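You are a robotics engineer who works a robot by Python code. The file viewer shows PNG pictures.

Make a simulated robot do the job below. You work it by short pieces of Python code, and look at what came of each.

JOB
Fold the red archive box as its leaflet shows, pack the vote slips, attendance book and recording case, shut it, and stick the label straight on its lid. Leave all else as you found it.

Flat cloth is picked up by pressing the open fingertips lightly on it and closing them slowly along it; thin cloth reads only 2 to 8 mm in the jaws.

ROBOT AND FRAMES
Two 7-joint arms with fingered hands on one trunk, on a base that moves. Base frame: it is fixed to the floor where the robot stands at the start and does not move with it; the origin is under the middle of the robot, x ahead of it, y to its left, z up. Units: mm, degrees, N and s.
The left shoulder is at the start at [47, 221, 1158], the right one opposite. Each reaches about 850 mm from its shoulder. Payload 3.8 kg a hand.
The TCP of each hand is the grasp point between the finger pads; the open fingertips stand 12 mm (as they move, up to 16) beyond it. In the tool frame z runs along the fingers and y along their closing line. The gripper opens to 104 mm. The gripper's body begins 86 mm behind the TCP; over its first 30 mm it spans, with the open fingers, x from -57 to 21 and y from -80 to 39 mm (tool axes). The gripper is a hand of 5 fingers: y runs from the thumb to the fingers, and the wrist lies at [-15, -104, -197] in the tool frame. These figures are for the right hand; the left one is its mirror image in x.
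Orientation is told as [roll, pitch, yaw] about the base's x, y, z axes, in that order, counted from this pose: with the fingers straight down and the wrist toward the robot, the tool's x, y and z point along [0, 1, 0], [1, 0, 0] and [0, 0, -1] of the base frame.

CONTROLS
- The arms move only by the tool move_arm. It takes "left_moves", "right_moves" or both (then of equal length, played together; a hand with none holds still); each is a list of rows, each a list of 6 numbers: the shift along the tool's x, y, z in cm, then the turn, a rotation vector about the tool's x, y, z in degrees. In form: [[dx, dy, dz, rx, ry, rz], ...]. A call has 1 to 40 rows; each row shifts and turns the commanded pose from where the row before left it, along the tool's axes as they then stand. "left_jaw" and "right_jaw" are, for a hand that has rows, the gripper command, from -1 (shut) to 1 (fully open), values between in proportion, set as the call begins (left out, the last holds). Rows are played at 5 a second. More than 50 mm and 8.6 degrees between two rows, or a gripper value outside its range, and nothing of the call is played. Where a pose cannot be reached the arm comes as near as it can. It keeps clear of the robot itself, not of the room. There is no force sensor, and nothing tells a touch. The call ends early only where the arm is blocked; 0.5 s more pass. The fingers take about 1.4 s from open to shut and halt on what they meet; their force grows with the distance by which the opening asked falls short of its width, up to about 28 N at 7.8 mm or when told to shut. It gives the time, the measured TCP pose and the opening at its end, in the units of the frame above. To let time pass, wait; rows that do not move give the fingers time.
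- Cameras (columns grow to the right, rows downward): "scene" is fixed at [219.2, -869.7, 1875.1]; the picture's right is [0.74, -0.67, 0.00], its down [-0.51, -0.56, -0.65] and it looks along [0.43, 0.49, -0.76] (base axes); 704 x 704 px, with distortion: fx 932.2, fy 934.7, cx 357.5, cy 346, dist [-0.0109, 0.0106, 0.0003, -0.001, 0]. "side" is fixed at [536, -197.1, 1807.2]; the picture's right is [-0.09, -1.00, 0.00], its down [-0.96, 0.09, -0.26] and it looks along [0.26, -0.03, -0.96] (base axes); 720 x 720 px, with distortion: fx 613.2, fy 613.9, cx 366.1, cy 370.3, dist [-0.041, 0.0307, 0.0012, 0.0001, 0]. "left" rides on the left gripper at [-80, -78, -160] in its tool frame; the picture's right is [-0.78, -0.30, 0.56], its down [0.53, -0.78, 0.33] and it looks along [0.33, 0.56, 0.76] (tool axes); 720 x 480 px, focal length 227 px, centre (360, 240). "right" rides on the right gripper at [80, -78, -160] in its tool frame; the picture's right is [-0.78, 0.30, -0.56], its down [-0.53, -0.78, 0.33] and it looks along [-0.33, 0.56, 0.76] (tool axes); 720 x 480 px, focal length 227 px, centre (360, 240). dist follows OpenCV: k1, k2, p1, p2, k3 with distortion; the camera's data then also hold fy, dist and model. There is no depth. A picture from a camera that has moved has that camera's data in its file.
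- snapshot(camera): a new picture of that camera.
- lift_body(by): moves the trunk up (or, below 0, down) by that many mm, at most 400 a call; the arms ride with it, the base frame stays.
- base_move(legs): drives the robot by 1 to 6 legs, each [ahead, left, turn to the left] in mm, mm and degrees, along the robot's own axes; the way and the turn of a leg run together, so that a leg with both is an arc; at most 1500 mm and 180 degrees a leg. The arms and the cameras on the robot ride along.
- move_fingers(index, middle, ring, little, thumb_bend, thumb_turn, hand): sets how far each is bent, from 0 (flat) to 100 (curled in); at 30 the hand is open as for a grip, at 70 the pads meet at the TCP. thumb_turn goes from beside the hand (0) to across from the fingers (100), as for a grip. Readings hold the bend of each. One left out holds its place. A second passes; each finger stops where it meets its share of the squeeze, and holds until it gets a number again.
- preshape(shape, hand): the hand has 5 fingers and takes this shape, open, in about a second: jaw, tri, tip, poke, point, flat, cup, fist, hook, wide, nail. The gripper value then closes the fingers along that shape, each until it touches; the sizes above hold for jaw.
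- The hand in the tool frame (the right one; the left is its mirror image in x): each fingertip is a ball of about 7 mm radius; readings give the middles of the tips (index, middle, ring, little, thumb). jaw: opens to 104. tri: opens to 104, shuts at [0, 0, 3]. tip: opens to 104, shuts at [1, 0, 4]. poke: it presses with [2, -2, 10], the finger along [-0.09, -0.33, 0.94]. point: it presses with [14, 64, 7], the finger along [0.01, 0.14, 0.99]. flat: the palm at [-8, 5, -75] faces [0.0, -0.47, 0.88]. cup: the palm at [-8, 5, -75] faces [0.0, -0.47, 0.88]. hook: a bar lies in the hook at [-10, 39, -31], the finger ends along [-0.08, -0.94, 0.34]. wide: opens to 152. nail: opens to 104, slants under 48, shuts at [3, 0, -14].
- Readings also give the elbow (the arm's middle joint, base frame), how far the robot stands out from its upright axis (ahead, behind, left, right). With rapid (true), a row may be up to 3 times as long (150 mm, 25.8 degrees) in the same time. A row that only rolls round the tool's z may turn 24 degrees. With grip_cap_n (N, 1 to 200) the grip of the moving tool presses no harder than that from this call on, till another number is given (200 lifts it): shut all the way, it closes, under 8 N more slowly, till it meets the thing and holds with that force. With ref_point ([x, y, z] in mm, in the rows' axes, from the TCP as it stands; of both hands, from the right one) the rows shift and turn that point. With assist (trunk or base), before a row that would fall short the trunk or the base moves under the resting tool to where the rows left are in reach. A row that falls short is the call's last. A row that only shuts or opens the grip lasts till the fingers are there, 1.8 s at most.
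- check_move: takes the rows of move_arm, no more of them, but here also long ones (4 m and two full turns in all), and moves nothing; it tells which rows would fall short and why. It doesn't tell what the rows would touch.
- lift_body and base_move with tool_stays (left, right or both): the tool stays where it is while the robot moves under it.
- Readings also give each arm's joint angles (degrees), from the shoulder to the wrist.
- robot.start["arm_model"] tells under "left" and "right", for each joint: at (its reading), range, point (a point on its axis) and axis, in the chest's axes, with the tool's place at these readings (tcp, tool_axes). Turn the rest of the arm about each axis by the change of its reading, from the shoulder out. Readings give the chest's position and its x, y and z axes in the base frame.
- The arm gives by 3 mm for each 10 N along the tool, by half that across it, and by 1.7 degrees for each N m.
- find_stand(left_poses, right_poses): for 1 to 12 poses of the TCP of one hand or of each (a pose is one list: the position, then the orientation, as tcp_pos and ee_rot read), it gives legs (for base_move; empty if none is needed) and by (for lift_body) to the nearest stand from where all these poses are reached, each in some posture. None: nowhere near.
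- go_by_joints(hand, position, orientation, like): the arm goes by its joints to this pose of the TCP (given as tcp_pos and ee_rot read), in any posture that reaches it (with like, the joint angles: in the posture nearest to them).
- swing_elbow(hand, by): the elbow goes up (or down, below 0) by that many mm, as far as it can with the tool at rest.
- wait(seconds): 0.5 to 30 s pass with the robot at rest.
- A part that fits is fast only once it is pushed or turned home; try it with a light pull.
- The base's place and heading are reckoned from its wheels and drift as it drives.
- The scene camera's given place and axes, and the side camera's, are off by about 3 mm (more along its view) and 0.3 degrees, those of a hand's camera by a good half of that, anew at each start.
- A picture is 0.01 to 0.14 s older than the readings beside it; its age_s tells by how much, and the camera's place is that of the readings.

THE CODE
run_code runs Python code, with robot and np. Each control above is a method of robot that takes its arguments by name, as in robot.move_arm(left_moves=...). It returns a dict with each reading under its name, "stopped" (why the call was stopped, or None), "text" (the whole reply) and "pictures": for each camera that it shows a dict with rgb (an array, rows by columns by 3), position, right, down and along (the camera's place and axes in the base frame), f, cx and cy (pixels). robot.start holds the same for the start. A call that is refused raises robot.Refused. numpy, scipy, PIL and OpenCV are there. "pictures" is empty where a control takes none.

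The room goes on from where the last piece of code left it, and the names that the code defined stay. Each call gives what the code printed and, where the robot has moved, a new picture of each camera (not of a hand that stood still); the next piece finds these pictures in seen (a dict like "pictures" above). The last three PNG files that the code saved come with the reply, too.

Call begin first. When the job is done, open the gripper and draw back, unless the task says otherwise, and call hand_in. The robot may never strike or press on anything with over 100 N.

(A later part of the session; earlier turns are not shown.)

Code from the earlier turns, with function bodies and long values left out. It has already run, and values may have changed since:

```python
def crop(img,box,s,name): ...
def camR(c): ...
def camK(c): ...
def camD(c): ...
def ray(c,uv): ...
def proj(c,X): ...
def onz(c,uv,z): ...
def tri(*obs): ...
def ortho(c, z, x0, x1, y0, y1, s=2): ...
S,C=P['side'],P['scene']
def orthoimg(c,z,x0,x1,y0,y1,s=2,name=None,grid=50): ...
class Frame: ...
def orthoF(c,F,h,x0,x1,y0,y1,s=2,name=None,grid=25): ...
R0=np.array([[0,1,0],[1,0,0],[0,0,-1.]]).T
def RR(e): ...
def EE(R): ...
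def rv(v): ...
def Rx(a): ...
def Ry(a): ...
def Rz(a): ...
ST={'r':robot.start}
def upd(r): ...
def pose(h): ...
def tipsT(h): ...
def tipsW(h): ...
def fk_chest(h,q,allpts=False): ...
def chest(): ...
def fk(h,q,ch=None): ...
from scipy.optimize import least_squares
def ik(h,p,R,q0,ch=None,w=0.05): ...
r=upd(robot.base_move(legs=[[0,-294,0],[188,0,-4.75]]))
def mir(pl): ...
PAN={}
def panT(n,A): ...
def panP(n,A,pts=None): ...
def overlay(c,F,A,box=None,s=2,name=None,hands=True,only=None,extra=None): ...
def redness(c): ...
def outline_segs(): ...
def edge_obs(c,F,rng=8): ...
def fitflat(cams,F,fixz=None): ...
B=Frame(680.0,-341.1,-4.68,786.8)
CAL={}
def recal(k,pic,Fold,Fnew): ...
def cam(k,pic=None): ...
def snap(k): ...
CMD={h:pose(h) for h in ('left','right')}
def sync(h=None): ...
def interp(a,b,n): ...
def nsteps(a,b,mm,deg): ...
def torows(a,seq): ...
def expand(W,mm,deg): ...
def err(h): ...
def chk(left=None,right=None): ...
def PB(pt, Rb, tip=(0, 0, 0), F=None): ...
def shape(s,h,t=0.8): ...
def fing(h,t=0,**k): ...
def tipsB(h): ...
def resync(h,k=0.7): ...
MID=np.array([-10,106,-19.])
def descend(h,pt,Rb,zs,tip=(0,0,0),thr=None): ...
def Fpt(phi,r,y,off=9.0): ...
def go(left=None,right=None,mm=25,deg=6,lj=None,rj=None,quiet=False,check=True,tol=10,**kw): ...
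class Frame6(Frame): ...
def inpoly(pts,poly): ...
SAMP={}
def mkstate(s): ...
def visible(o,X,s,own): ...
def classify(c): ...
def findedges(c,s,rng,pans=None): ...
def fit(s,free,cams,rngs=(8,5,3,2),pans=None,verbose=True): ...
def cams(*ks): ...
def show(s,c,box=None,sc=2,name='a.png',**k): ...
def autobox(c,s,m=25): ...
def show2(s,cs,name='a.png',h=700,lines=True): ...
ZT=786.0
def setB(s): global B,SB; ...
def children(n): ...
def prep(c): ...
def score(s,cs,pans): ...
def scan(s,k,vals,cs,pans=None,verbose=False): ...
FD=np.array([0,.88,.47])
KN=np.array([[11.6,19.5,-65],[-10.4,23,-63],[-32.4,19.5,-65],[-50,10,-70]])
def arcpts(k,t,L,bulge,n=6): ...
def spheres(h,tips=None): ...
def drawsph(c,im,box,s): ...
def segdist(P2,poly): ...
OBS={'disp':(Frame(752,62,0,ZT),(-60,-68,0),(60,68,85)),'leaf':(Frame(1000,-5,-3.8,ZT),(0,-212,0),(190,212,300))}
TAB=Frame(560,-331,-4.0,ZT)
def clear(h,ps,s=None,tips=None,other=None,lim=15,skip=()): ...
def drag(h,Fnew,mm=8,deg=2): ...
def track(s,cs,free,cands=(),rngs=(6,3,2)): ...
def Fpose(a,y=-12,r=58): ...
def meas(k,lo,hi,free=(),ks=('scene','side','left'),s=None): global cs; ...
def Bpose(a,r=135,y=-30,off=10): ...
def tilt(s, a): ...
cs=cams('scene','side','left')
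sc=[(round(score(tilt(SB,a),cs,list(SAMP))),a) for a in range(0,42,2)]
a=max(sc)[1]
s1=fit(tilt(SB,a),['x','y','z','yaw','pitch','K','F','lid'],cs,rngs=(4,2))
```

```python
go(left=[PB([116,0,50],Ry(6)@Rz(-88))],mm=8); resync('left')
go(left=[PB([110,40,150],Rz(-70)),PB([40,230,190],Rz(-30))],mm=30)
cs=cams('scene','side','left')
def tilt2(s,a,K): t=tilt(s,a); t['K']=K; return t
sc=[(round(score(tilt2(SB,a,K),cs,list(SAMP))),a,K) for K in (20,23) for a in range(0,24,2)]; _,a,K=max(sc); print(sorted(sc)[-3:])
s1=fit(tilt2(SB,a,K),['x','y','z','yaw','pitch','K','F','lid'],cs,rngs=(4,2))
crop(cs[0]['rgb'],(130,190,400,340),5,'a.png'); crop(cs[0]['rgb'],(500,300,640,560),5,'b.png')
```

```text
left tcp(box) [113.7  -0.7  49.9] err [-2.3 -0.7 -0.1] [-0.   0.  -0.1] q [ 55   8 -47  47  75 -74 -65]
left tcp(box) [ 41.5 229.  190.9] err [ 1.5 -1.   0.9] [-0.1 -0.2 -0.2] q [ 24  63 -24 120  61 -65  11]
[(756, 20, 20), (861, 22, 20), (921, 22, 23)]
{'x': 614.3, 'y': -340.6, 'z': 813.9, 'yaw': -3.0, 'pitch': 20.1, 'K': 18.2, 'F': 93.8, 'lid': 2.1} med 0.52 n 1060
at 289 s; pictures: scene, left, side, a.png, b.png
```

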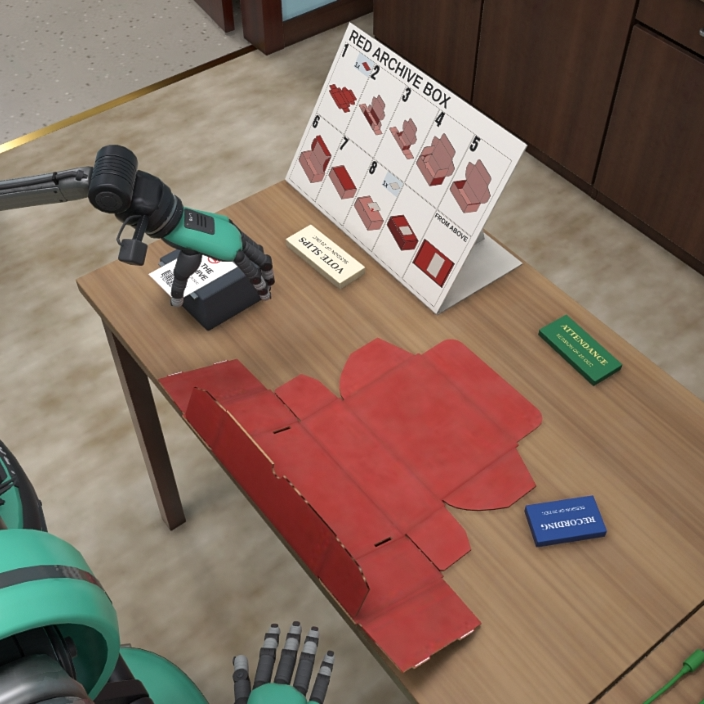

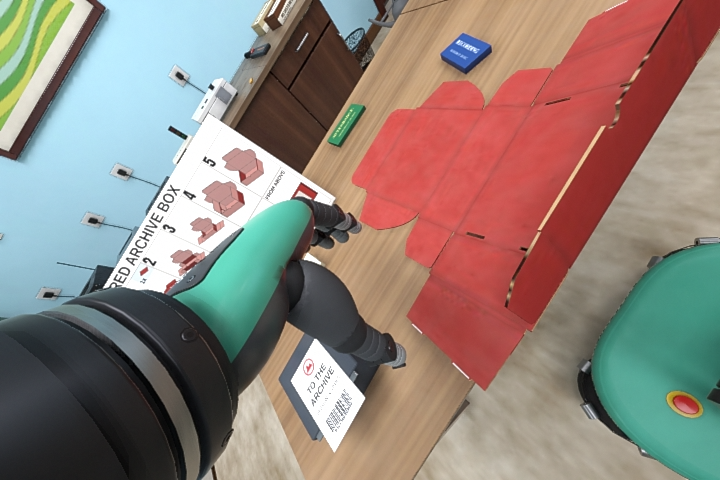

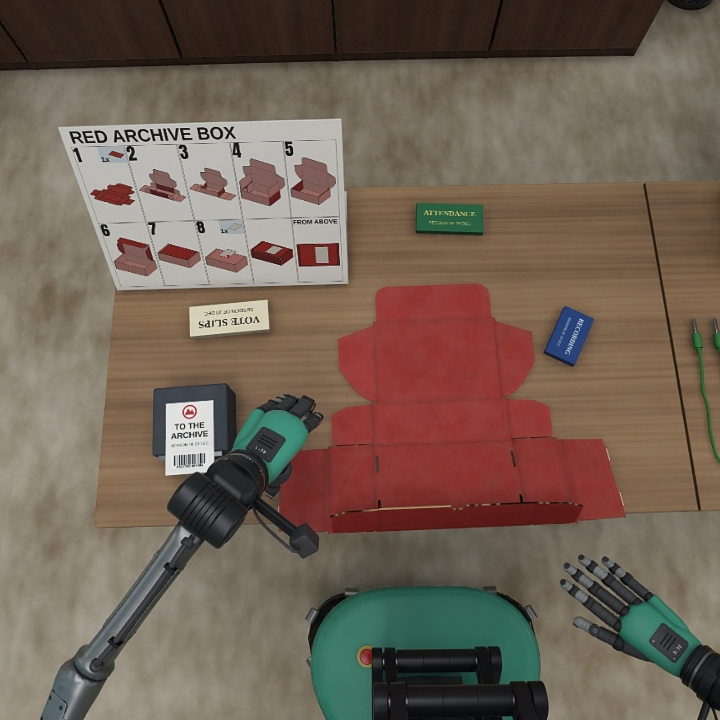

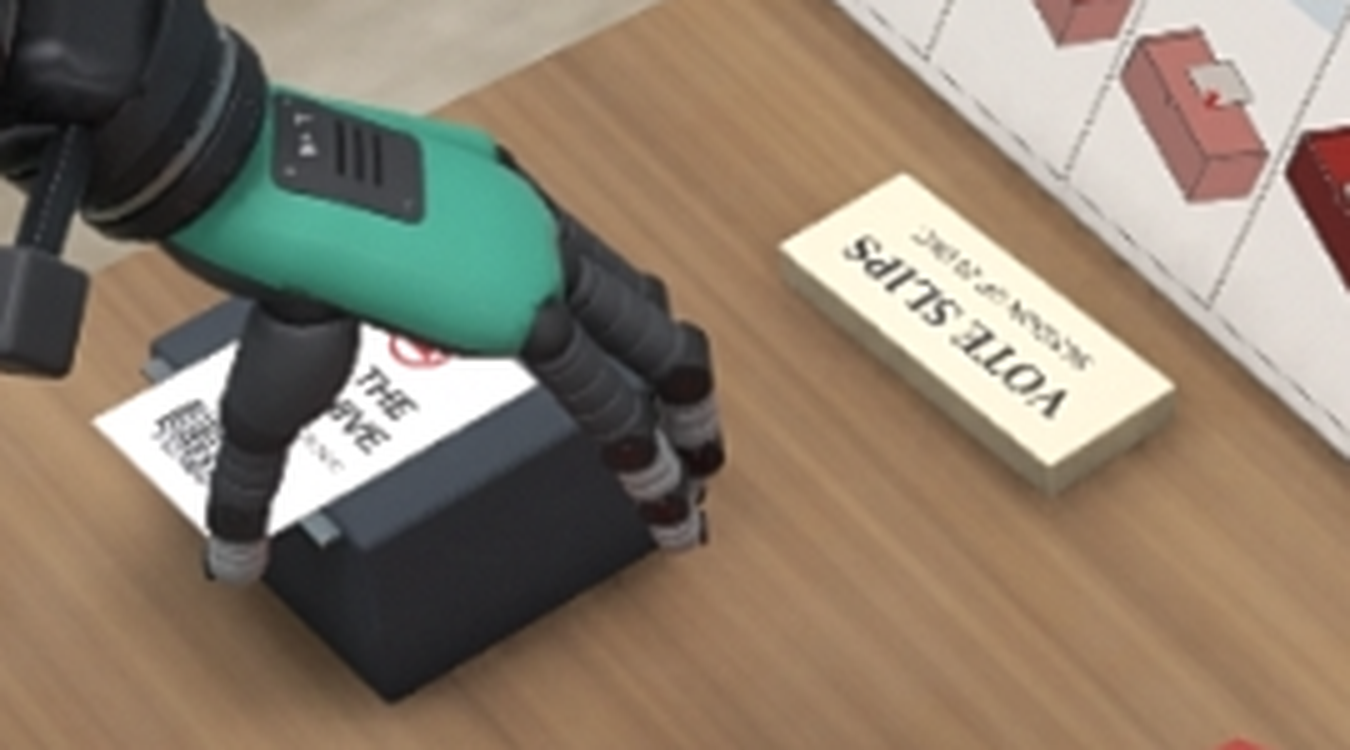

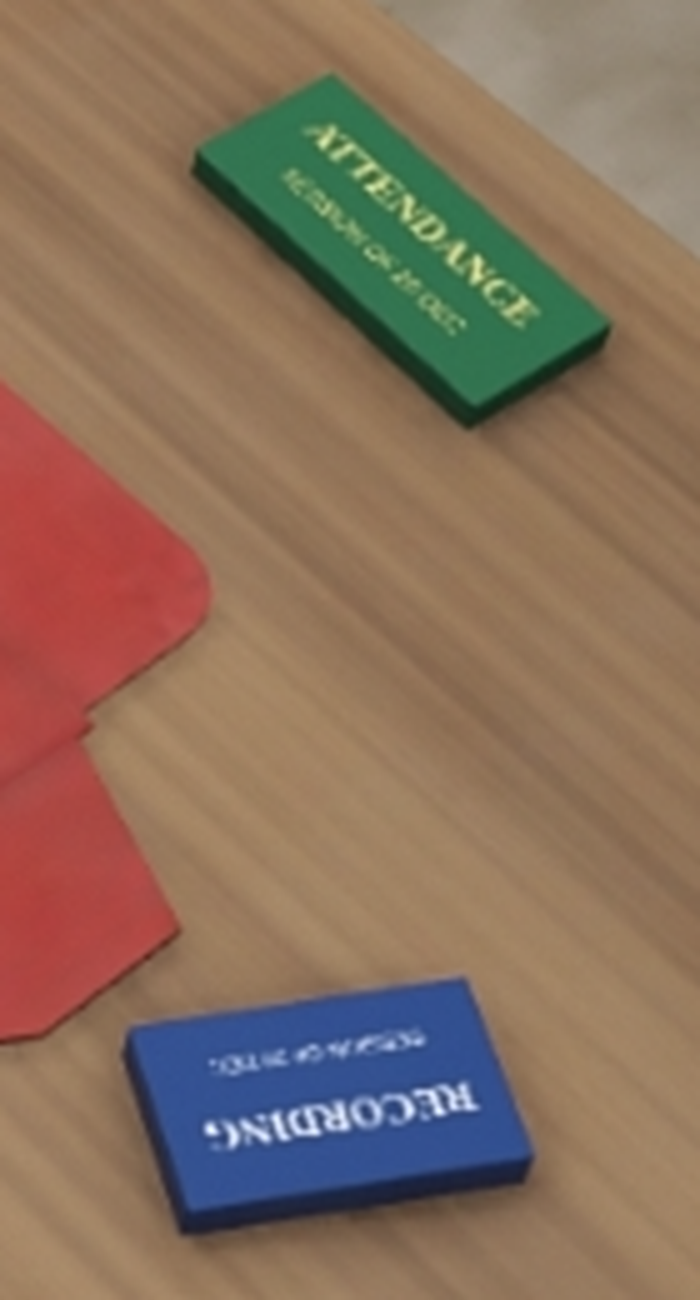

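```python
def o2p(c,uv): return proj(c,[1200-uv[1]/1.5,280-uv[0]/1.5,786])[0]
IT={'book':([(941,104),(1127,127),(1115,213),(931,192)],[(936,98),(1121,122),(1110,206),(926,183)]),
'case':([(1303,450),(1373,491),(1297,611),(1227,569)],[(1296,445),(1367,487),(1291,606),(1220,565)]),
'slips':([(300,356),(511,356),(511,440),(301,440)],[(286,347),(499,347),(498,432),(286,432)]),
'label':([(236,616),(357,618),(354,800),(232,798)],[(160,580),(284,582),(281,766),(158,763)]),
'disp':([(205,574),(392,577),(388,750),(202,745)],[(133,541),(323,545),(318,716),(131,712)])}
ITP={k:[(o2p(S,a),o2p(C,b)) for a,b in zip(*v)] for k,v in IT.items()}
def items():
    out={}
    for k,v in ITP.items():
        X=np.array([tri((cam('side',S),a),(cam('scene',C),b))[0] for a,b in v]); e=X[1]-X[0]+X[2]-X[3]; f=X[0]-X[3]+X[1]-X[2]
        out[k]=dict(c=X.mean(0),yaw=np.degrees(np.arctan2(f[1],f[0])),ly=np.linalg.norm(e)/2,lx=np.linalg.norm(f)/2,X=X)
        print(k,X.mean(0),'yaw',round(out[k]['yaw'],1),round(np.degrees(np.arctan2(e[0],-e[1])),1),'lx,ly',round(out[k]['lx'],1),round(out[k]['ly'],1),X[:,2])
    return out
ITM=items()
def setobs():
    for k in ('book','case','slips','disp','label'):
        m=ITM[k]; OBS[k]=(Frame(m['c'][0],m['c'][1],m['yaw'],ZT),(-m['lx']/2,-m['ly']/2,0 if k!='label' else m['c'][2]-ZT-1),(m['lx']/2,m['ly']/2,m['c'][2]-ZT))
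setobs()
```

```text
book [1095.7 -408.9  796.1] yaw -6.9 -7.2 lx,ly 57.0 123.0 [795.3 797.  796.3 795.7]
case [ 849.7 -588.2  797.6] yaw -32.4 -30.1 lx,ly 93.1 53.9 [798.3 797.5 797.2 797.3]
slips [935.5   2.3 800. ] yaw 0.3 0.3 lx,ly 55.8 138.6 [800.1 799.4 799.9 800.5]
label [720.2  59.2 859.5] yaw -1.4 -0.5 lx,ly 112.7 75.0 [861.5 859.3 858.1 858.9]
disp [749.6  58.9 856.1] yaw -1.2 -0.9 lx,ly 106.6 115.9 [857.4 855.1 856.  855.9]
at 289 s; pictures: none, as the robot has not moved
```

```python
fing('right',t=1.0,index=0,middle=0,ring=0,little=0,thumb_bend=0,thumb_turn=0)
TF=tipsT('right'); print(TF)
IDX=TF[0].copy()
def Rhand(yaw,beta,roll,h='right'):
    # flat fingers point along yaw, beta below level; roll>0 lifts the thumb side
    sg=1 if h=='right' else -1
    return Rz(yaw)@Ry(beta)@Rx(sg*roll)@Ry(-28)
def Kpt(phi,r,y,off=8.5):
    a=np.radians(phi); return [74.5+r*np.cos(a)+off*np.sin(a),y,-1+r*np.sin(a)-off*np.cos(a)]
FAR=(np.array([0,2000,1000.]),R0)
for yaw,be,ro,r_,y in [(90,10,0,85,-75),(90,14,-5,90,-80),(95,12,-5,85,-80),(90,12,0,95,-70),(90,8,0,80,-80)]:
    print((yaw,be,ro,r_,y),clear('right',PB(Kpt(21,r_,y,11),Rhand(yaw,be,ro),IDX),dict(SB,K=21),other=FAR,lim=12))
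for phi,yaw,be,ro,r_,y in [(35,92,12,0,70,-75),(50,95,14,5,62,-70),(70,98,18,15,62,-65),(90,100,22,25,62,-60),(110,98,26,30,62,-60),(123,95,28,30,62,-60)]:
    print(phi,clear('right',PB(Kpt(phi,r_,y),Rhand(yaw,be,ro),IDX),dict(SB,K=phi),other=FAR,lim=12))
```

```text
[[ 11.4  96.5 -24.6]
 [-11.4 107.4 -20.4]
 [-33.4  98.1 -24.2]
 [-54.7  75.8 -35.7]
 [107.  -44.9 -89. ]]
(90, 10, 0, 85, -75) {'table': ('tip1', 11.6), 'K': ('f0', 5.6), 'lid': ('f0', -7.5), 'eKR': ('f0', 11.5), 'dR': ('f0', -6.8)}
(90, 14, -5, 90, -80) {'K': ('f0', 10.1), 'lid': ('f0', -8.7), 'dR': ('palm', -12.3)}
(95, 12, -5, 85, -80) {'K': ('f0', 6.3), 'lid': ('f0', -7.7), 'dR': ('palm', -9.6)}
(90, 12, 0, 95, -70) {'lid': ('f0', -8.0), 'dR': ('palm', -12.9)}
(90, 8, 0, 80, -80) {'table': ('f1', 9.9), 'case': ('palm', 8.0), 'K': ('f0', 0.6), 'lid': ('f0', -7.0), 'eKR': ('f0', 4.7), 'dR': ('f0', -7.9)}
35 {'K': ('f0', -6.9), 'lid': ('f0', -9.1), 'eKR': ('f0', 3.5), 'dR': ('f0', -5.7)}
50 {'K': ('f0', -6.7), 'lid': ('f0', -10.2), 'eKR': ('f0', 1.6), 'dR': ('f0', -8.6)}
70 {'K': ('f0', -1.9), 'lid': ('f0', -2.0), 'eKR': ('f0', 10.1), 'dR': ('f0', -1.7)}
90 {'K': ('tip0', 0.7), 'lid': ('f0', 3.4), 'dR': ('f0', 10.8)}
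110 {'K': ('tip0', 0.3), 'lid': ('tip0', 6.4), 'dR': ('f4', 10.9)}
123 {'K': ('tip0', -0.0), 'lid': ('tip0', 6.2), 'dR': ('tip4', 6.6)}
at 294 s; pictures: scene, right, side
```

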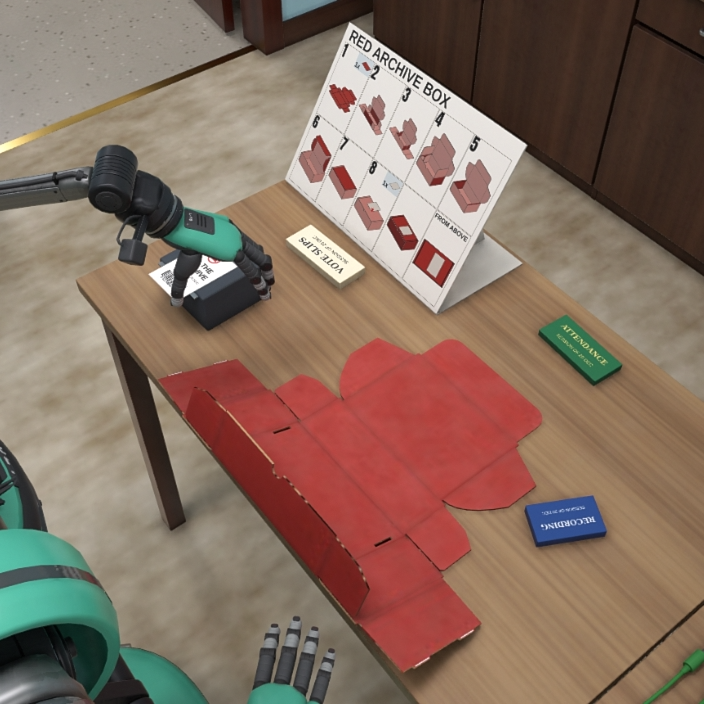

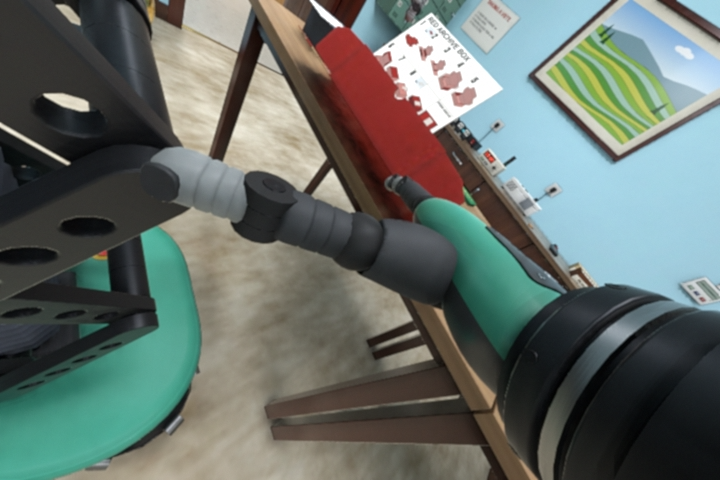

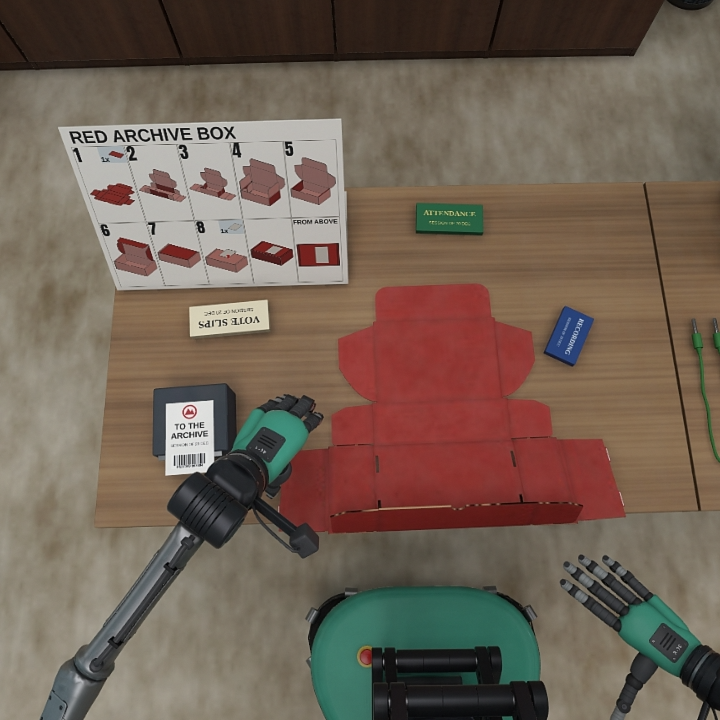

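```python
FL=[np.linalg.norm(TF[i]-KN[i]) for i in range(4)]
def spheres(h,tips=None):
    tp=np.array(tipsT(h) if tips is None else tips,float).copy(); sg=1 if h=='right' else -1; tp[:,0]*=sg
    Sx=[('wrist',-15,-104,-197,47),('wrist',-15,-80,-165,38),('wrist',-15,-62,-140,34),('cam',86,-84,-169,22),('cam',50,-82,-165,10)]
    for a in (30,58,86):
        for x in (4,-17,-38): p=np.array([x,-64,-110])+FD*a; Sx.append(('palm',*p,18 if a<80 else 15))
    for i in range(4):
        ch=tp[i]-KN[i]; bl=np.cross([1,0,0],ch)*-1
        ps=arcpts(KN[i],tp[i],FL[i],bl,7)
        for j,p in enumerate(ps): Sx.append((('tip%d' if j==6 else 'f%d')%i,*p,[9.5,9.5,9.5,9,8.5,8,7][j]))
    tb=np.array([10,-36,-88.]); ps=arcpts(tb,tp[4],96,np.array([.3,-1,0]),7)
    for j,p in enumerate(ps): Sx.append(('tip4' if j==6 else 'f4',*p,[16,16,15,11,10,9,7.5][j]))
    X=np.array([s[1:] for s in Sx],float); X[:,0]*=sg
    return [s[0] for s in Sx],X[:,:3],X[:,3]
def alld(X,r,s,pans=None,oth=None):
    T=TAB.l(X); D=[np.where(T[:,0]>0,T[:,2],np.hypot(T[:,0],np.maximum(0,T[:,2])))-r+1]
    for k,(F,lo,hi) in OBS.items():
        L=F.l(X); D.append(np.linalg.norm(np.maximum(0,np.maximum(np.array(lo)-L,L-np.array(hi))),axis=1)-r-4)
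    F,A=mkstate(s); L=F.l(X)
    for k in (pans or PAN):
        Ti=np.linalg.inv(panT(k,A)); q=L@Ti[:3,:3].T+Ti[:3,3]; D.append(np.hypot(segdist(q[:,:2],PAN[k][3]),q[:,2])-r-.8)
    if oth is not None: D.append((np.linalg.norm(X[:,None]-oth[0][None],axis=2)-r[:,None]-oth[1][None]).min(1)-5)
    return np.array(D)
def optpose(h,fn,x0,w,s,contact=(),marg=5,tips=None,pans=None,oth=None,bounds=(-np.inf,np.inf)):
    n,X,r=spheres(h,tips); m=np.full(len(n),float(marg)); x0=np.array(x0,float); w=np.array(w,float)
    for i,k in enumerate(n):
        if k in contact:
            m[i]=-5
            if k.startswith('tip'): m[i-1]=-.5; m[i-2]=min(marg,1); m[i-3]=min(marg,2)
    def f(x):
        p,R=fn(x); D=alld(p+X@R.T,r,s,pans,oth); return np.r_[np.maximum(0,m-D).max(0),(x-x0)*w]
    return least_squares(f,x0,diff_step=None,x_scale=1.,max_nfev=30,bounds=bounds).x
KP=['K','lid','eKR','dR','SR','IR','tuck']
x=optpose('right',lambda x:PB([x[3],x[4],x[5]],Rhand(*x[:3]),IDX),[90,6,-5,155,-80,13],[.2,.1,.1,.1,.15,.05],dict(SB,K=20),marg=3,pans=KP)
print('entry',x,clear('right',PB(x[3:],Rhand(*x[:3]),IDX),dict(SB,K=20),other=FAR,lim=10)); xe=x
KX={}
for phi,x0 in [(28,(92,7,-5,75,-78)),(38,(93,8,0,66,-75)),(50,(95,10,5,62,-70)),(70,(98,15,15,62,-65)),(90,(98,20,25,62,-60)),(110,(96,25,30,62,-60)),(123,(95,28,30,62,-60))]:
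    fn=lambda x:PB(Kpt(phi,x[3],x[4]),Rhand(*x[:3]),IDX)
    x=optpose('right',fn,x0,[.2,.1,.1,.3,.2],dict(SB,K=phi),contact=('tip0',),pans=KP); KX[phi]=x
    print(phi,x,clear('right',fn(x),dict(SB,K=phi),other=FAR,lim=8))
```

```text
entry [ 89.9   8.1  -6.4 154.8 -80.5   9.8] {'table': ('tip0', 2.8), 'case': ('palm', 7.0), 'K': ('f0', 7.3), 'lid': ('f0', 5.6), 'eKR': ('f0', 6.2), 'dR': ('f0', 3.0), 'IR': ('tip4', 3.0)}
28 [ 95.4   2.6  -6.1  73.  -80. ] {'table': ('tip4', 5.7), 'K': ('f0', 1.0), 'lid': ('f0', 0.7), 'eKR': ('f0', 2.3), 'dR': ('f0', 0.6), 'IR': ('tip4', 4.6)}
38 [ 98.4   0.3  -3.9  66.9 -75. ] {'K': ('tip0', 1.7), 'lid': ('f0', 3.0), 'eKR': ('f0', 3.6), 'dR': ('f0', 4.7)}
50 [ 97.8   0.4   4.9  62.  -70. ] {'K': ('tip0', 1.5), 'lid': ('f0', 5.9), 'eKR': ('f0', 4.0)}
70 [100.2  10.9  14.9  62.1 -65.1] {'K': ('tip0', 1.1), 'lid': ('f0', 3.4), 'eKR': ('f0', 4.9), 'dR': ('f0', 4.1)}
90 [ 98.  20.  25.  62. -60.] {'K': ('tip0', 0.7), 'lid': ('f0', 3.0), 'dR': ('f0', 5.5)}
110 [ 96.  25.  30.  62. -60.] {'K': ('tip0', 0.3), 'lid': ('f0', 4.3)}
123 [ 95.  28.  30.  62. -60.] {'K': ('tip0', -0.0), 'lid': ('f0', 5.2), 'dR': ('tip4', 6.6)}
at 294 s; pictures: none, as the robot has not moved
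```

```python
def Kpose(phi):
    ks=sorted(KX); x=np.array([np.interp(phi,ks,[KX[k][i] for k in ks]) for i in range(5)])
    return PB(Kpt(phi,x[3],x[4]),Rhand(*x[:3]),IDX)
Rs=[PB([xe[3],-200,xe[5]+5],Rhand(*xe[:3]),IDX),PB(xe[3:],Rhand(*xe[:3]),IDX)]+[Kpose(a) for a in (38,70,90,123)]
Ls=[PB([-30,-30,8],Rz(-25))]
def chestat(x,y,hd,z):
    off=np.interp(z,[1000,1162,1244],[55,9,-13]); pit=np.interp(z,[1000,1162,1244],[16,7.4,3.1])
    return np.array([x,y,0])+Rz(hd)@np.array([off,0,z]),Rz(hd)@Ry(pit)
for st in [(260,-340,-4,1162),(290,-350,4,1162),(290,-370,10,1162),(300,-360,8,1244),(300,-360,8,1200)]:
    ch=chestat(*st); q=[30,45,-50,80,60,-60,-40]; print(st)
    for p,R in Rs:
        q,e=ik('right',p,R,q,ch); print('  R',np.round(q).astype(int),round(e,1),B.l(fk('right',q,ch)[2][3]))
    q,e=ik('left',*Ls[0],[30,40,-40,110,40,-80,20],ch); print('  L',np.round(q).astype(int),round(e,1))
```

```text
(260, -340, -4, 1162)
  R [  41   35  -24   54   99  -87 -106] 0.2 [-144.3 -400.5  181.5]
  R [ 38  28 -28  66  94 -76 -94] 0.0 [-148.8 -368.4  155.5]
  R [  41   24  -28   57   99  -86 -101] 0.0 [-129.8 -350.7  160.3]
  R [ 42  29 -33  71  95 -92 -72] 0.0 [-133.6 -371.8  169.3]
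  R [ 41  34 -35  84  92 -93 -52] 0.0 [-146.3 -392.2  173.2]
  R [ 36  40 -35  98  89 -92 -36] 0.0 [-172.2 -417.4  175.2]
  L [ 17  30 -58 134   0 -84  42] 0.1
(290, -350, 4, 1162)
  R [  18   46  -11   74  106  -81 -101] 0.1 [-148.7 -439.5  175.1]
  R [ 20  39 -18  84  97 -71 -89] 0.0 [-142.8 -406.1  148.9]
  R [ 24  35 -18  77 103 -81 -95] 0.0 [-127.2 -390.1  145.2]
  R [ 26  41 -23  89  99 -86 -67] 0.0 [-121.9 -411.9  164. ]
  R [ 24  46 -25 100  96 -87 -47] 0.0 [-129.3 -431.4  177.2]
  R [ 19  52 -24 112  92 -84 -32] 0.0 [-150.2 -455.8  192.1]
  L [ 18  27 -64 134  -1 -84  39] 0.1
(290, -370, 10, 1162)
  R [  5  47   2  81 105 -79 -99] 0.1 [-149.6 -455.2  170.2]
  R [ 10  39  -8  90  94 -70 -87] 0.0 [-140.2 -418.9  142.3]
  R [ 14  36  -9  84 102 -79 -93] 0.0 [-125.3 -403.8  137.4]
  R [ 16  43 -13  95  98 -85 -65] 0.0 [-116.4 -426.4  157.8]
  R [ 14  47 -14 105  94 -85 -45] 0.0 [-121.3 -445.4  172.3]
  R [  7  52 -12 117  90 -83 -30] 0.0 [-140.7 -468.1  187.6]
  L [ 19  27 -64 133   3 -82  34] 0.1
(300, -360, 8, 1244)
  R [  15   40  -12   57  104  -78 -114] 0.1 [-126.7 -416.3  241.5]
  R [  15   33  -18   68   97  -68 -102] 0.0 [-130.4 -383.6  218. ]
  R [  20   30  -19   60  102  -79 -109] 0.0 [-110.7 -365.8  218.5]
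  R [ 18  37 -24  76  96 -82 -79] 0.1 [-117.5 -395.3  231.4]
  R [ 15  42 -25  89  92 -81 -57] 0.0 [-130.5 -419.5  242.1]
  R [  8  48 -25 103  87 -78 -41] 0.0 [-153.8 -446.   254.6]
  L [ 10  27 -64 121  -3 -67  35] 0.1
(300, -360, 8, 1200)
  R [  10   45   -7   71  105  -78 -106] 0.1 [-141.3 -438.9  204.9]
  R [ 12  37 -14  81  96 -68 -94] 0.0 [-137.5 -404.8  179.2]
  R [  17   34  -15   74  103  -79 -100] 0.0 [-121.1 -388.8  175.8]
  R [ 17  41 -20  87  98 -83 -71] 0.0 [-118.5 -413.9  194.1]
  R [ 15  46 -21  99  94 -83 -51] 0.0 [-126.9 -435.1  207.9]
  R [  8  52 -20 111  89 -80 -35] 0.0 [-147.6 -459.7  223.7]
  L [ 14  28 -65 129  -2 -75  36] 0.1
at 294 s; pictures: none, as the robot has not moved
```

```python
go(right=[PB([-130,-200,180],Rz(45)@Ry(-10),MID),PB([-30,-230,200],Rz(60)@Ry(-5),MID)],mm=30)
go(left=PB([0,220,220],Rz(-30)))
r=ST['r']; x0,y0,h0=r['robot x, y, heading']; d=Rz(-h0)@np.array([280-x0,-350-y0,0])
print(d)
r=upd(robot.base_move(legs=[[float(d[0]),float(d[1]),0],[0,0,float(4-h0)]])); print(r['robot x, y, heading'])
r=upd(robot.lift_body(by=-45)); r=upd(robot.wait(seconds=0.5)); sync(); print(r['chest position'],r['stands out'])
cs=cams()
FREE=['x','y','z','yaw','pitch','K','F','lid']
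sF=fit(s1,FREE,cs[:2],rngs=(3,2))
sH=fit(sF,['x','y','z','yaw'],cs[2:],rngs=(10,6,3,2))
for c in cs[2:]: fit(sH,['x','y','z','yaw'],[c],rngs=(3,2))
```

```text
right hand would fall short: row 4, 6, 7, 8, 9 (row 4: joint 4 at its end (1 is at the shoulder); short by 29.0 mm and 1.0 degrees; another posture of the arm reaches the last pose; with assist the robot looks for a place from which the rows are in reach)
right fingertips at the last pose, as now bent (base frame): [[542.0, -563.0, 991.0], [568.0, -566.0, 988.0], [581.0, -586.0, 990.0], [586.0, -618.0, 1000.0], [382.0, -633.0, 1043.0]]
Traceback (most recent call last):
  File "code40", line 2, in <module>
    go(right=[PB([-130,-200,180],Rz(45)@Ry(-10),MID),PB([-30,-230,200],Rz(60)@Ry(-5),MID)],mm=30)
    ~~^^^^^^^^^^^^^^^^^^^^^^^^^^^^^^^^^^^^^^^^^^^^^^^^^^^^^^^^^^^^^^^^^^^^^^^^^^^^^^^^^^^^^^^^^^^
  File "code17", line 12, in go
    if not t.startswith('every row is in reach'): print(t[:900]); raise RuntimeError('not in reach')
                                                                  ^^^^^^^^^^^^^^^^^^^^^^^^^^^^^^^^^^
RuntimeError: not in reach
at 296 s; pictures: scene, side
```

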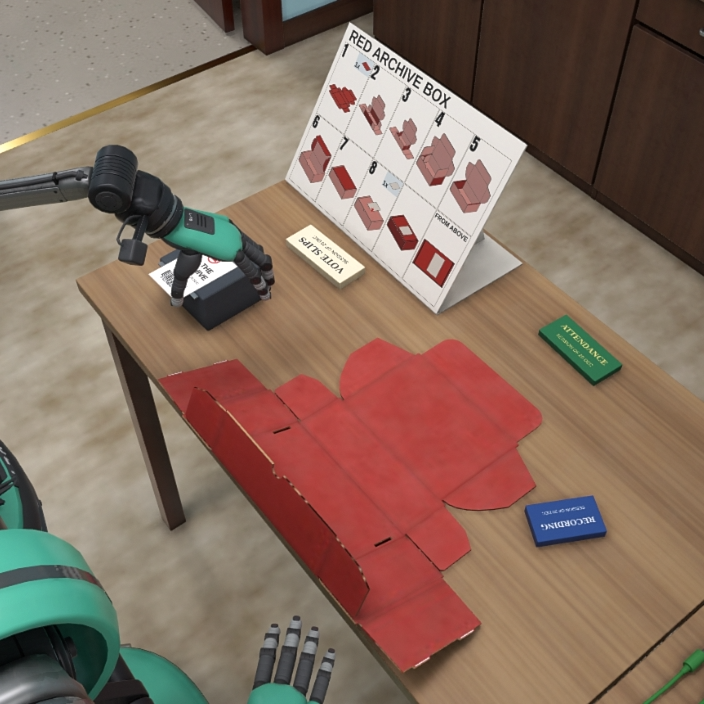

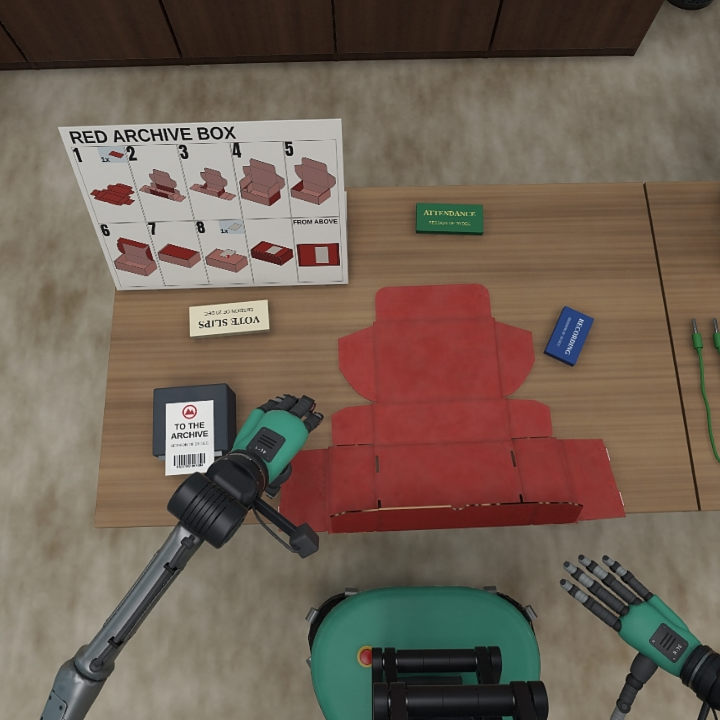

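```python
go(right=[PB([-120,-190,110],Rz(42)@Ry(-12),MID),PB([-40,-200,165],Rz(42)@Ry(-8),MID),PB([70,-200,185],Rz(50)@Ry(-8),MID)],mm=30)
go(left=PB([0,220,220],Rz(-30)))
r=ST['r']; x0,y0,h0=r['robot x, y, heading']; d=Rz(-h0)@np.array([280-x0,-350-y0,0])
print(d)
r=upd(robot.base_move(legs=[[float(d[0]),float(d[1]),0],[0,0,float(4-h0)]])); print(r['robot x, y, heading'])
r=upd(robot.lift_body(by=-45)); r=upd(robot.wait(seconds=0.5)); sync(); print(r['chest position'],r['stands out'])
cs=cams()
FREE=['x','y','z','yaw','pitch','K','F','lid']
sF=fit(s1,FREE,cs[:2],rngs=(3,2))
sH=fit(sF,['x','y','z','yaw'],cs[2:],rngs=(10,6,3,2))
for c in cs[2:]: fit(sH,['x','y','z','yaw'],[c],rngs=(3,2))
```

```text
right tcp(box) [  -2.1 -271.8  152. ] err [1.3 0.1 0.6] [ 0.1  0.1 -0.4] q [  6  75 -16 113 -84  45 144]
left tcp(box) [  0.5 220.4 220.3] err [0.5 0.4 0.3] [ 0.1 -0.1 -0.2] q [ 19  71 -19 130  64 -65  17]
[ 99.5 -35.    0. ]
[283.1, -350.0, 4.4]
[280.2, -351.6, 1199.7] [527.0, 358.0, 575.0, 578.0]
{'x': 614.4, 'y': -340.6, 'z': 814.4, 'yaw': -3.1, 'pitch': 20.0, 'K': 18.6, 'F': 94.1, 'lid': 1.4} med 0.33 n 653
{'x': 616.1, 'y': -340.2, 'z': 812.4, 'yaw': -3.1} med 0.54 n 473
{'x': 616.8, 'y': -339.3, 'z': 811.3, 'yaw': -3.0} med 0.5 n 289
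{'x': 615.8, 'y': -341.1, 'z': 813.3, 'yaw': -3.1} med 0.37 n 184
at 310 s; pictures: scene, right, left, side
```

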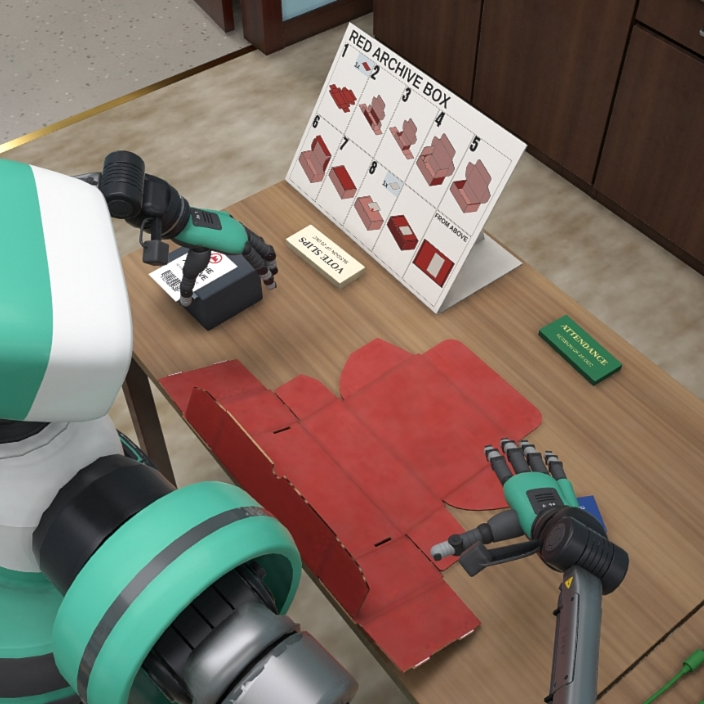

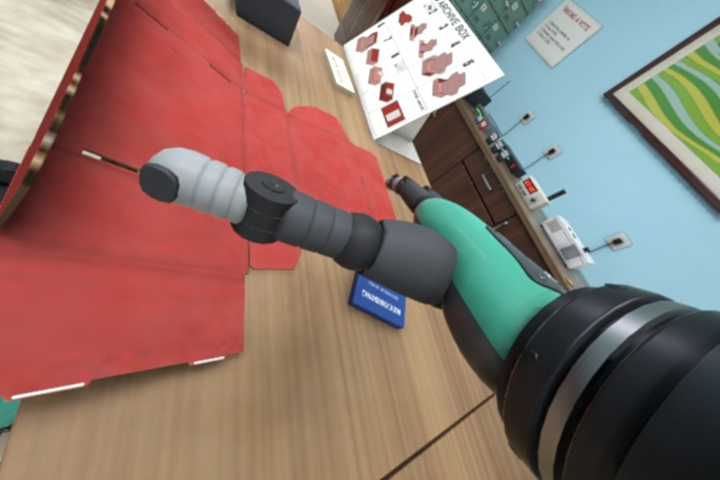

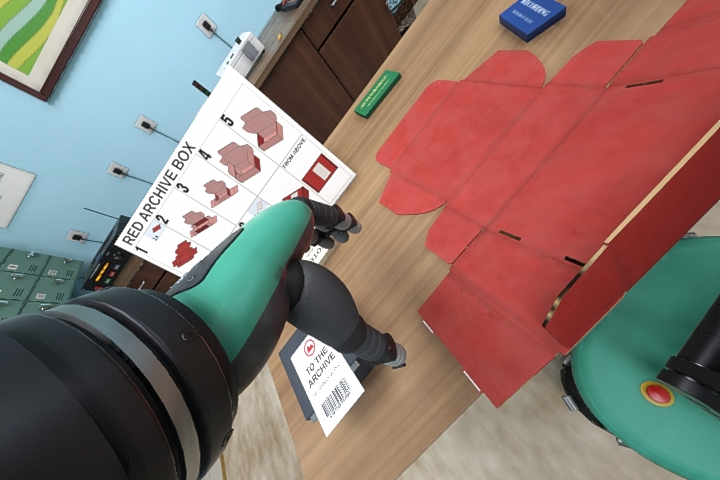

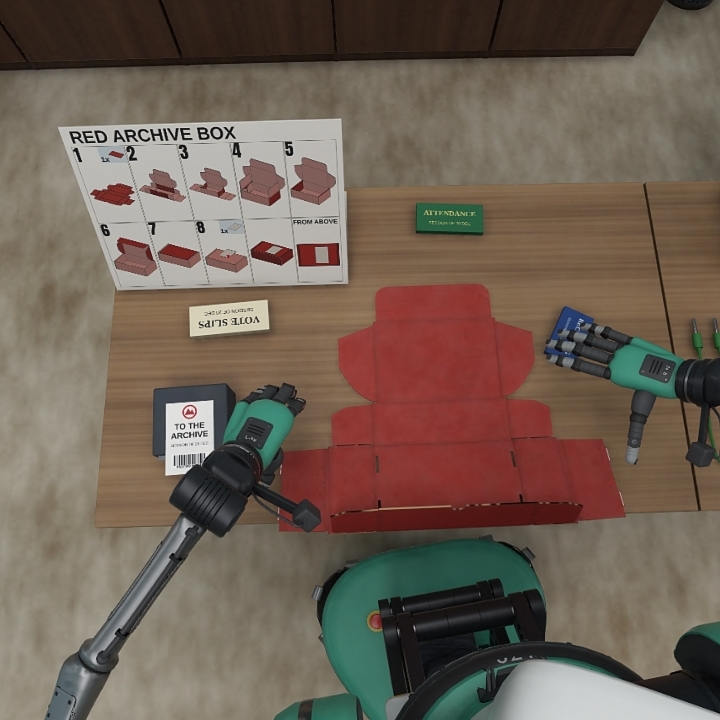

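```python
def shiftall(d,dyaw=0,piv=None):
    global TAB
    d=np.array(d,float); Rm=Rz(dyaw); piv=np.array(piv if piv is not None else B.o)
    for k in CAL:
        CAL[k]['position']=piv+Rm@(CAL[k]['position']-piv)+d
        for a in ('right','down','along'): CAL[k][a]=Rm@CAL[k][a]
    def mv(F): o=piv+Rm@(F.o-piv)+d; return Frame(o[0],o[1],F.yaw+dyaw,ZT)
    TAB=mv(TAB)
    for k in OBS: OBS[k]=(mv(OBS[k][0]),)+OBS[k][1:]
ZT=784.5
shiftall([1.7,0.4,-1.8])
s1=dict(sH)
hp=Frame6(s1['x'],s1['y'],s1['yaw'],s1['z'],0,s1['pitch']).w([74.5,0,0]); o=hp-Rz(s1['yaw'])@np.array([74.5,0,0]); print(hp,o)
setB(dict(x=o[0],y=o[1],yaw=s1['yaw'],z=ZT,F=94,K=20))
fing('left',t=0.8,thumb_bend=0,thumb_turn=100)
TL=tipsT('left'); print(TL); LM=TL[1].copy()
nr,Xr,rr_=spheres('right'); p,R=Kpose(123); oth=(p+Xr@R.T,rr_)
fn=lambda x:PB([x[2],x[3],7],Rz(x[0])@Ry(x[1]),LM)
x=optpose('left',fn,[-20,0,25,-50],[.1,.1,.1,.1],dict(SB,K=124),contact=('tip0','tip1','tip2'),oth=oth,marg=6,pans=[k for k in PAN if k!='base']); xh=x
print(x,clear('left',fn(x),dict(SB,K=124),other=Kpose(123),lim=20))
for a in (20,15,10,5):
    p,R=fn(x); print(a,clear('left',(p+[0,0,(74.5-x[2])*np.tan(np.radians(a))],R),tilt2(SB,a,20),other=FAR,lim=8))
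```

```text
[ 686. -344.  787.] [ 611.6 -340.   787. ]
[[ -6.1  58.5   3.2]
 [ 10.2  58.9   4.1]
 [ 27.7  59.8   0. ]
 [ 43.6  56.7 -19.5]
 [ -1.6 -78.   -8.4]]
[-16.2  -0.5  18.1 -50. ] {'table': ('tip1', 0.0), 'base': ('tip1', -0.8), 'F': ('palm', 5.9), 'K': ('f2', 5.3), 'lid': ('f2', 5.1), 'tuck': ('wrist', 13.3), 'hand:tip0': ('f1', 13.0)}
20 {'base': ('tip0', -2.1), 'F': ('palm', -12.5)}
15 {'base': ('tip0', -1.5), 'F': ('palm', -14.8)}
10 {'base': ('tip1', -0.9), 'F': ('palm', -12.2)}
5 {'table': ('tip1', 4.9), 'base': ('tip1', -0.8), 'F': ('palm', -3.9)}
at 314 s; pictures: scene, left, side
```

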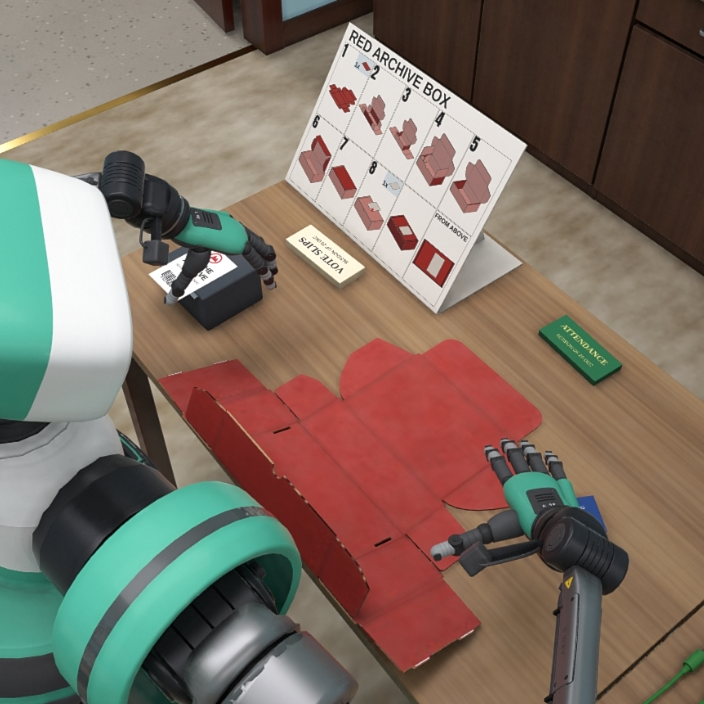

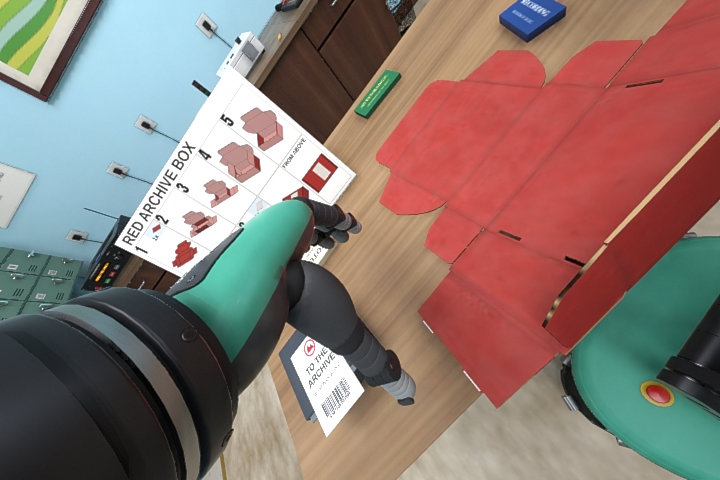

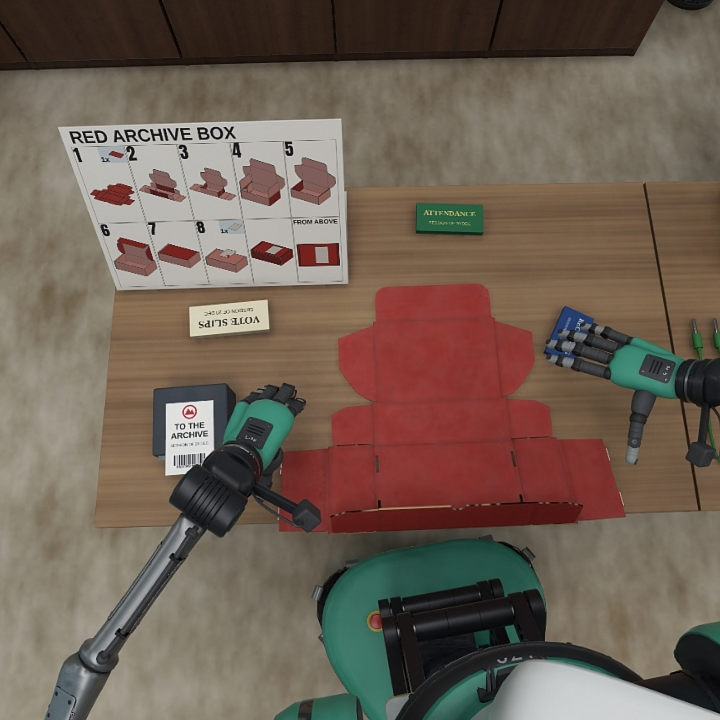

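```python
def tiltpose(ps,a):
    c=B.w([74.5,0,0]); Rm=B.R@Ry(a)@B.R.T; return (c+Rm@(ps[0]-c),Rm@ps[1])
def hold(x,z,y=-50): return PB([x,y,z],Rz(-12),LM)
h0=tiltpose(hold(42,16),20)
up=lambda ps,d:(ps[0]+np.array([0,0,d]),ps[1])
print(clear('left',h0,tilt2(SB,20,20)),clear('left',up(h0,60),tilt2(SB,20,20)))
go(left=[up(h0,150),up(h0,60)],mm=30); resync('left')
go(left=[h0]+[tiltpose(hold(42,8),a) for a in (20,15,10,5,1)],mm=6,deg=2)
cs=cams('scene','side','left')
s1=fit(SB,['x','y','yaw','K','F','lid'],cs,rngs=(6,3,2))
```

```text
{'base': ('tip1', 8.2), 'F': ('f4', 1.5)} {}
left tcp(box) [ -5.5 -47.3 110.4] err [-0.2  0.5 -0. ] [ 0.  0. -0.] q [ 67  22 -82 120  50 -91  74]
left tcp(box) [-18.7 -47.4  14.7] err [-1.2  0.4  1. ] [-0.2 -0.1 -0. ] q [  59   24 -100  122   13  -84   85]
{'x': 624.7, 'y': -338.2, 'yaw': -3.1, 'K': 19.2, 'F': 88.2, 'lid': -0.6} med 0.45 n 731
at 323 s; pictures: scene, left, side
```

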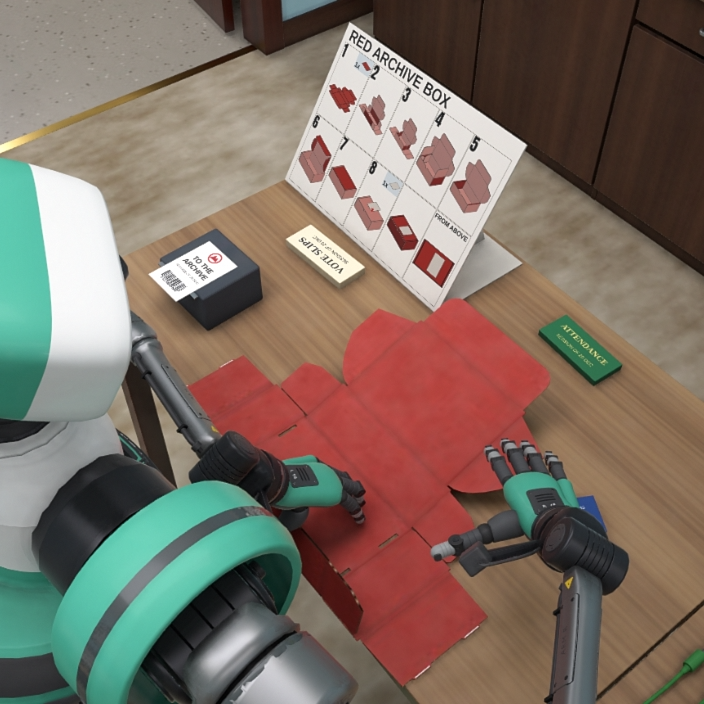

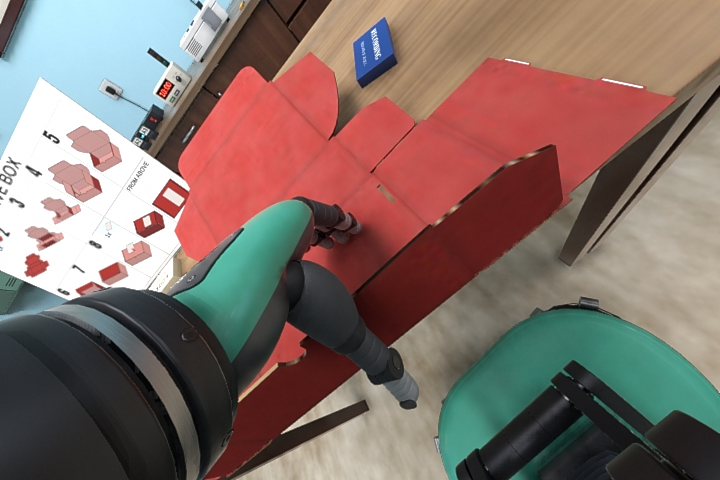

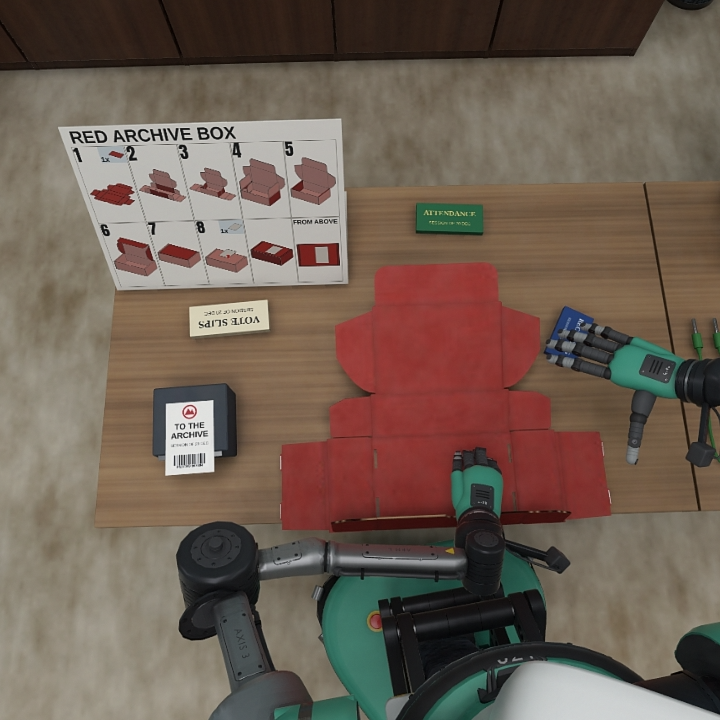

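```python
p,R=CMD['left']; setB(dict(s1,F=93))
go(left=[(p+[0,0,-10.],R)],mm=4); print(tipsB('left'),ST['r']['left_bend'])
xe=optpose('right',lambda x:PB([x[3],x[4],x[5]],Rhand(*x[:3]),IDX),[90,8,-6,155,-80,11],[.2,.1,.1,.1,.15,.05],dict(SB,K=19),marg=3,pans=KP)
def Epose(y,dz=0): return PB([xe[3],y,xe[5]+dz],Rhand(*xe[:3]),IDX)
print(xe)
for y in (-200,-170,-140,-110,xe[4]): print(y,clear('right',Epose(y),SB,lim=7))
go(right=[Epose(-215,90),Epose(-215,12)],mm=25); resync('right')
print(tipsB('right'))
```

```text
left tcp(box) [-30.4 -51.3  10. ] err [ 0.1 -1.   6.3] [-0.3 -1.1  0.2] q [  58   24 -101  121   11  -83   86]
[[  25.7  -69.2    7. ]
 [  29.2  -51.2    6.8]
 [  33.8  -36.3   10.1]
 [  34.   -20.    29.5]
 [-105.9  -31.8   17.9]] [32.0, 31.0, 30.0, 30.0, 1.0, 99.0]
[ 90.7  11.5  -5.3 172.4 -89.8   8.6]
-200 {'table': ('tip0', 1.6), 'case': ('tip2', -5.8)}
-170 {'table': ('tip0', 1.6), 'case': ('f2', -1.7)}
-140 {'table': ('tip0', 1.6), 'case': ('f2', 2.9)}
-110 {'table': ('tip0', 1.6), 'case': ('palm', 4.0), 'dR': ('f1', 3.8)}
-89.76588625146498 {'table': ('tip0', 1.6), 'case': ('palm', 6.4), 'dR': ('palm', 3.1)}
right tcp(box) [ 190.6 -299.6  -29.2] err [-0.5  0.5 -0.2] [ 0.1 -0.1  0.1] q [ 38  44 -32  50 -71  81  70]
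[[ 171.8 -214.6   20.5]
 [ 193.5 -203.6   21. ]
 [ 216.3 -211.5   24.7]
 [ 237.9 -235.5   31.3]
 [  79.6 -373.3   33.4]]
at 327 s; pictures: scene, right, left, side
```

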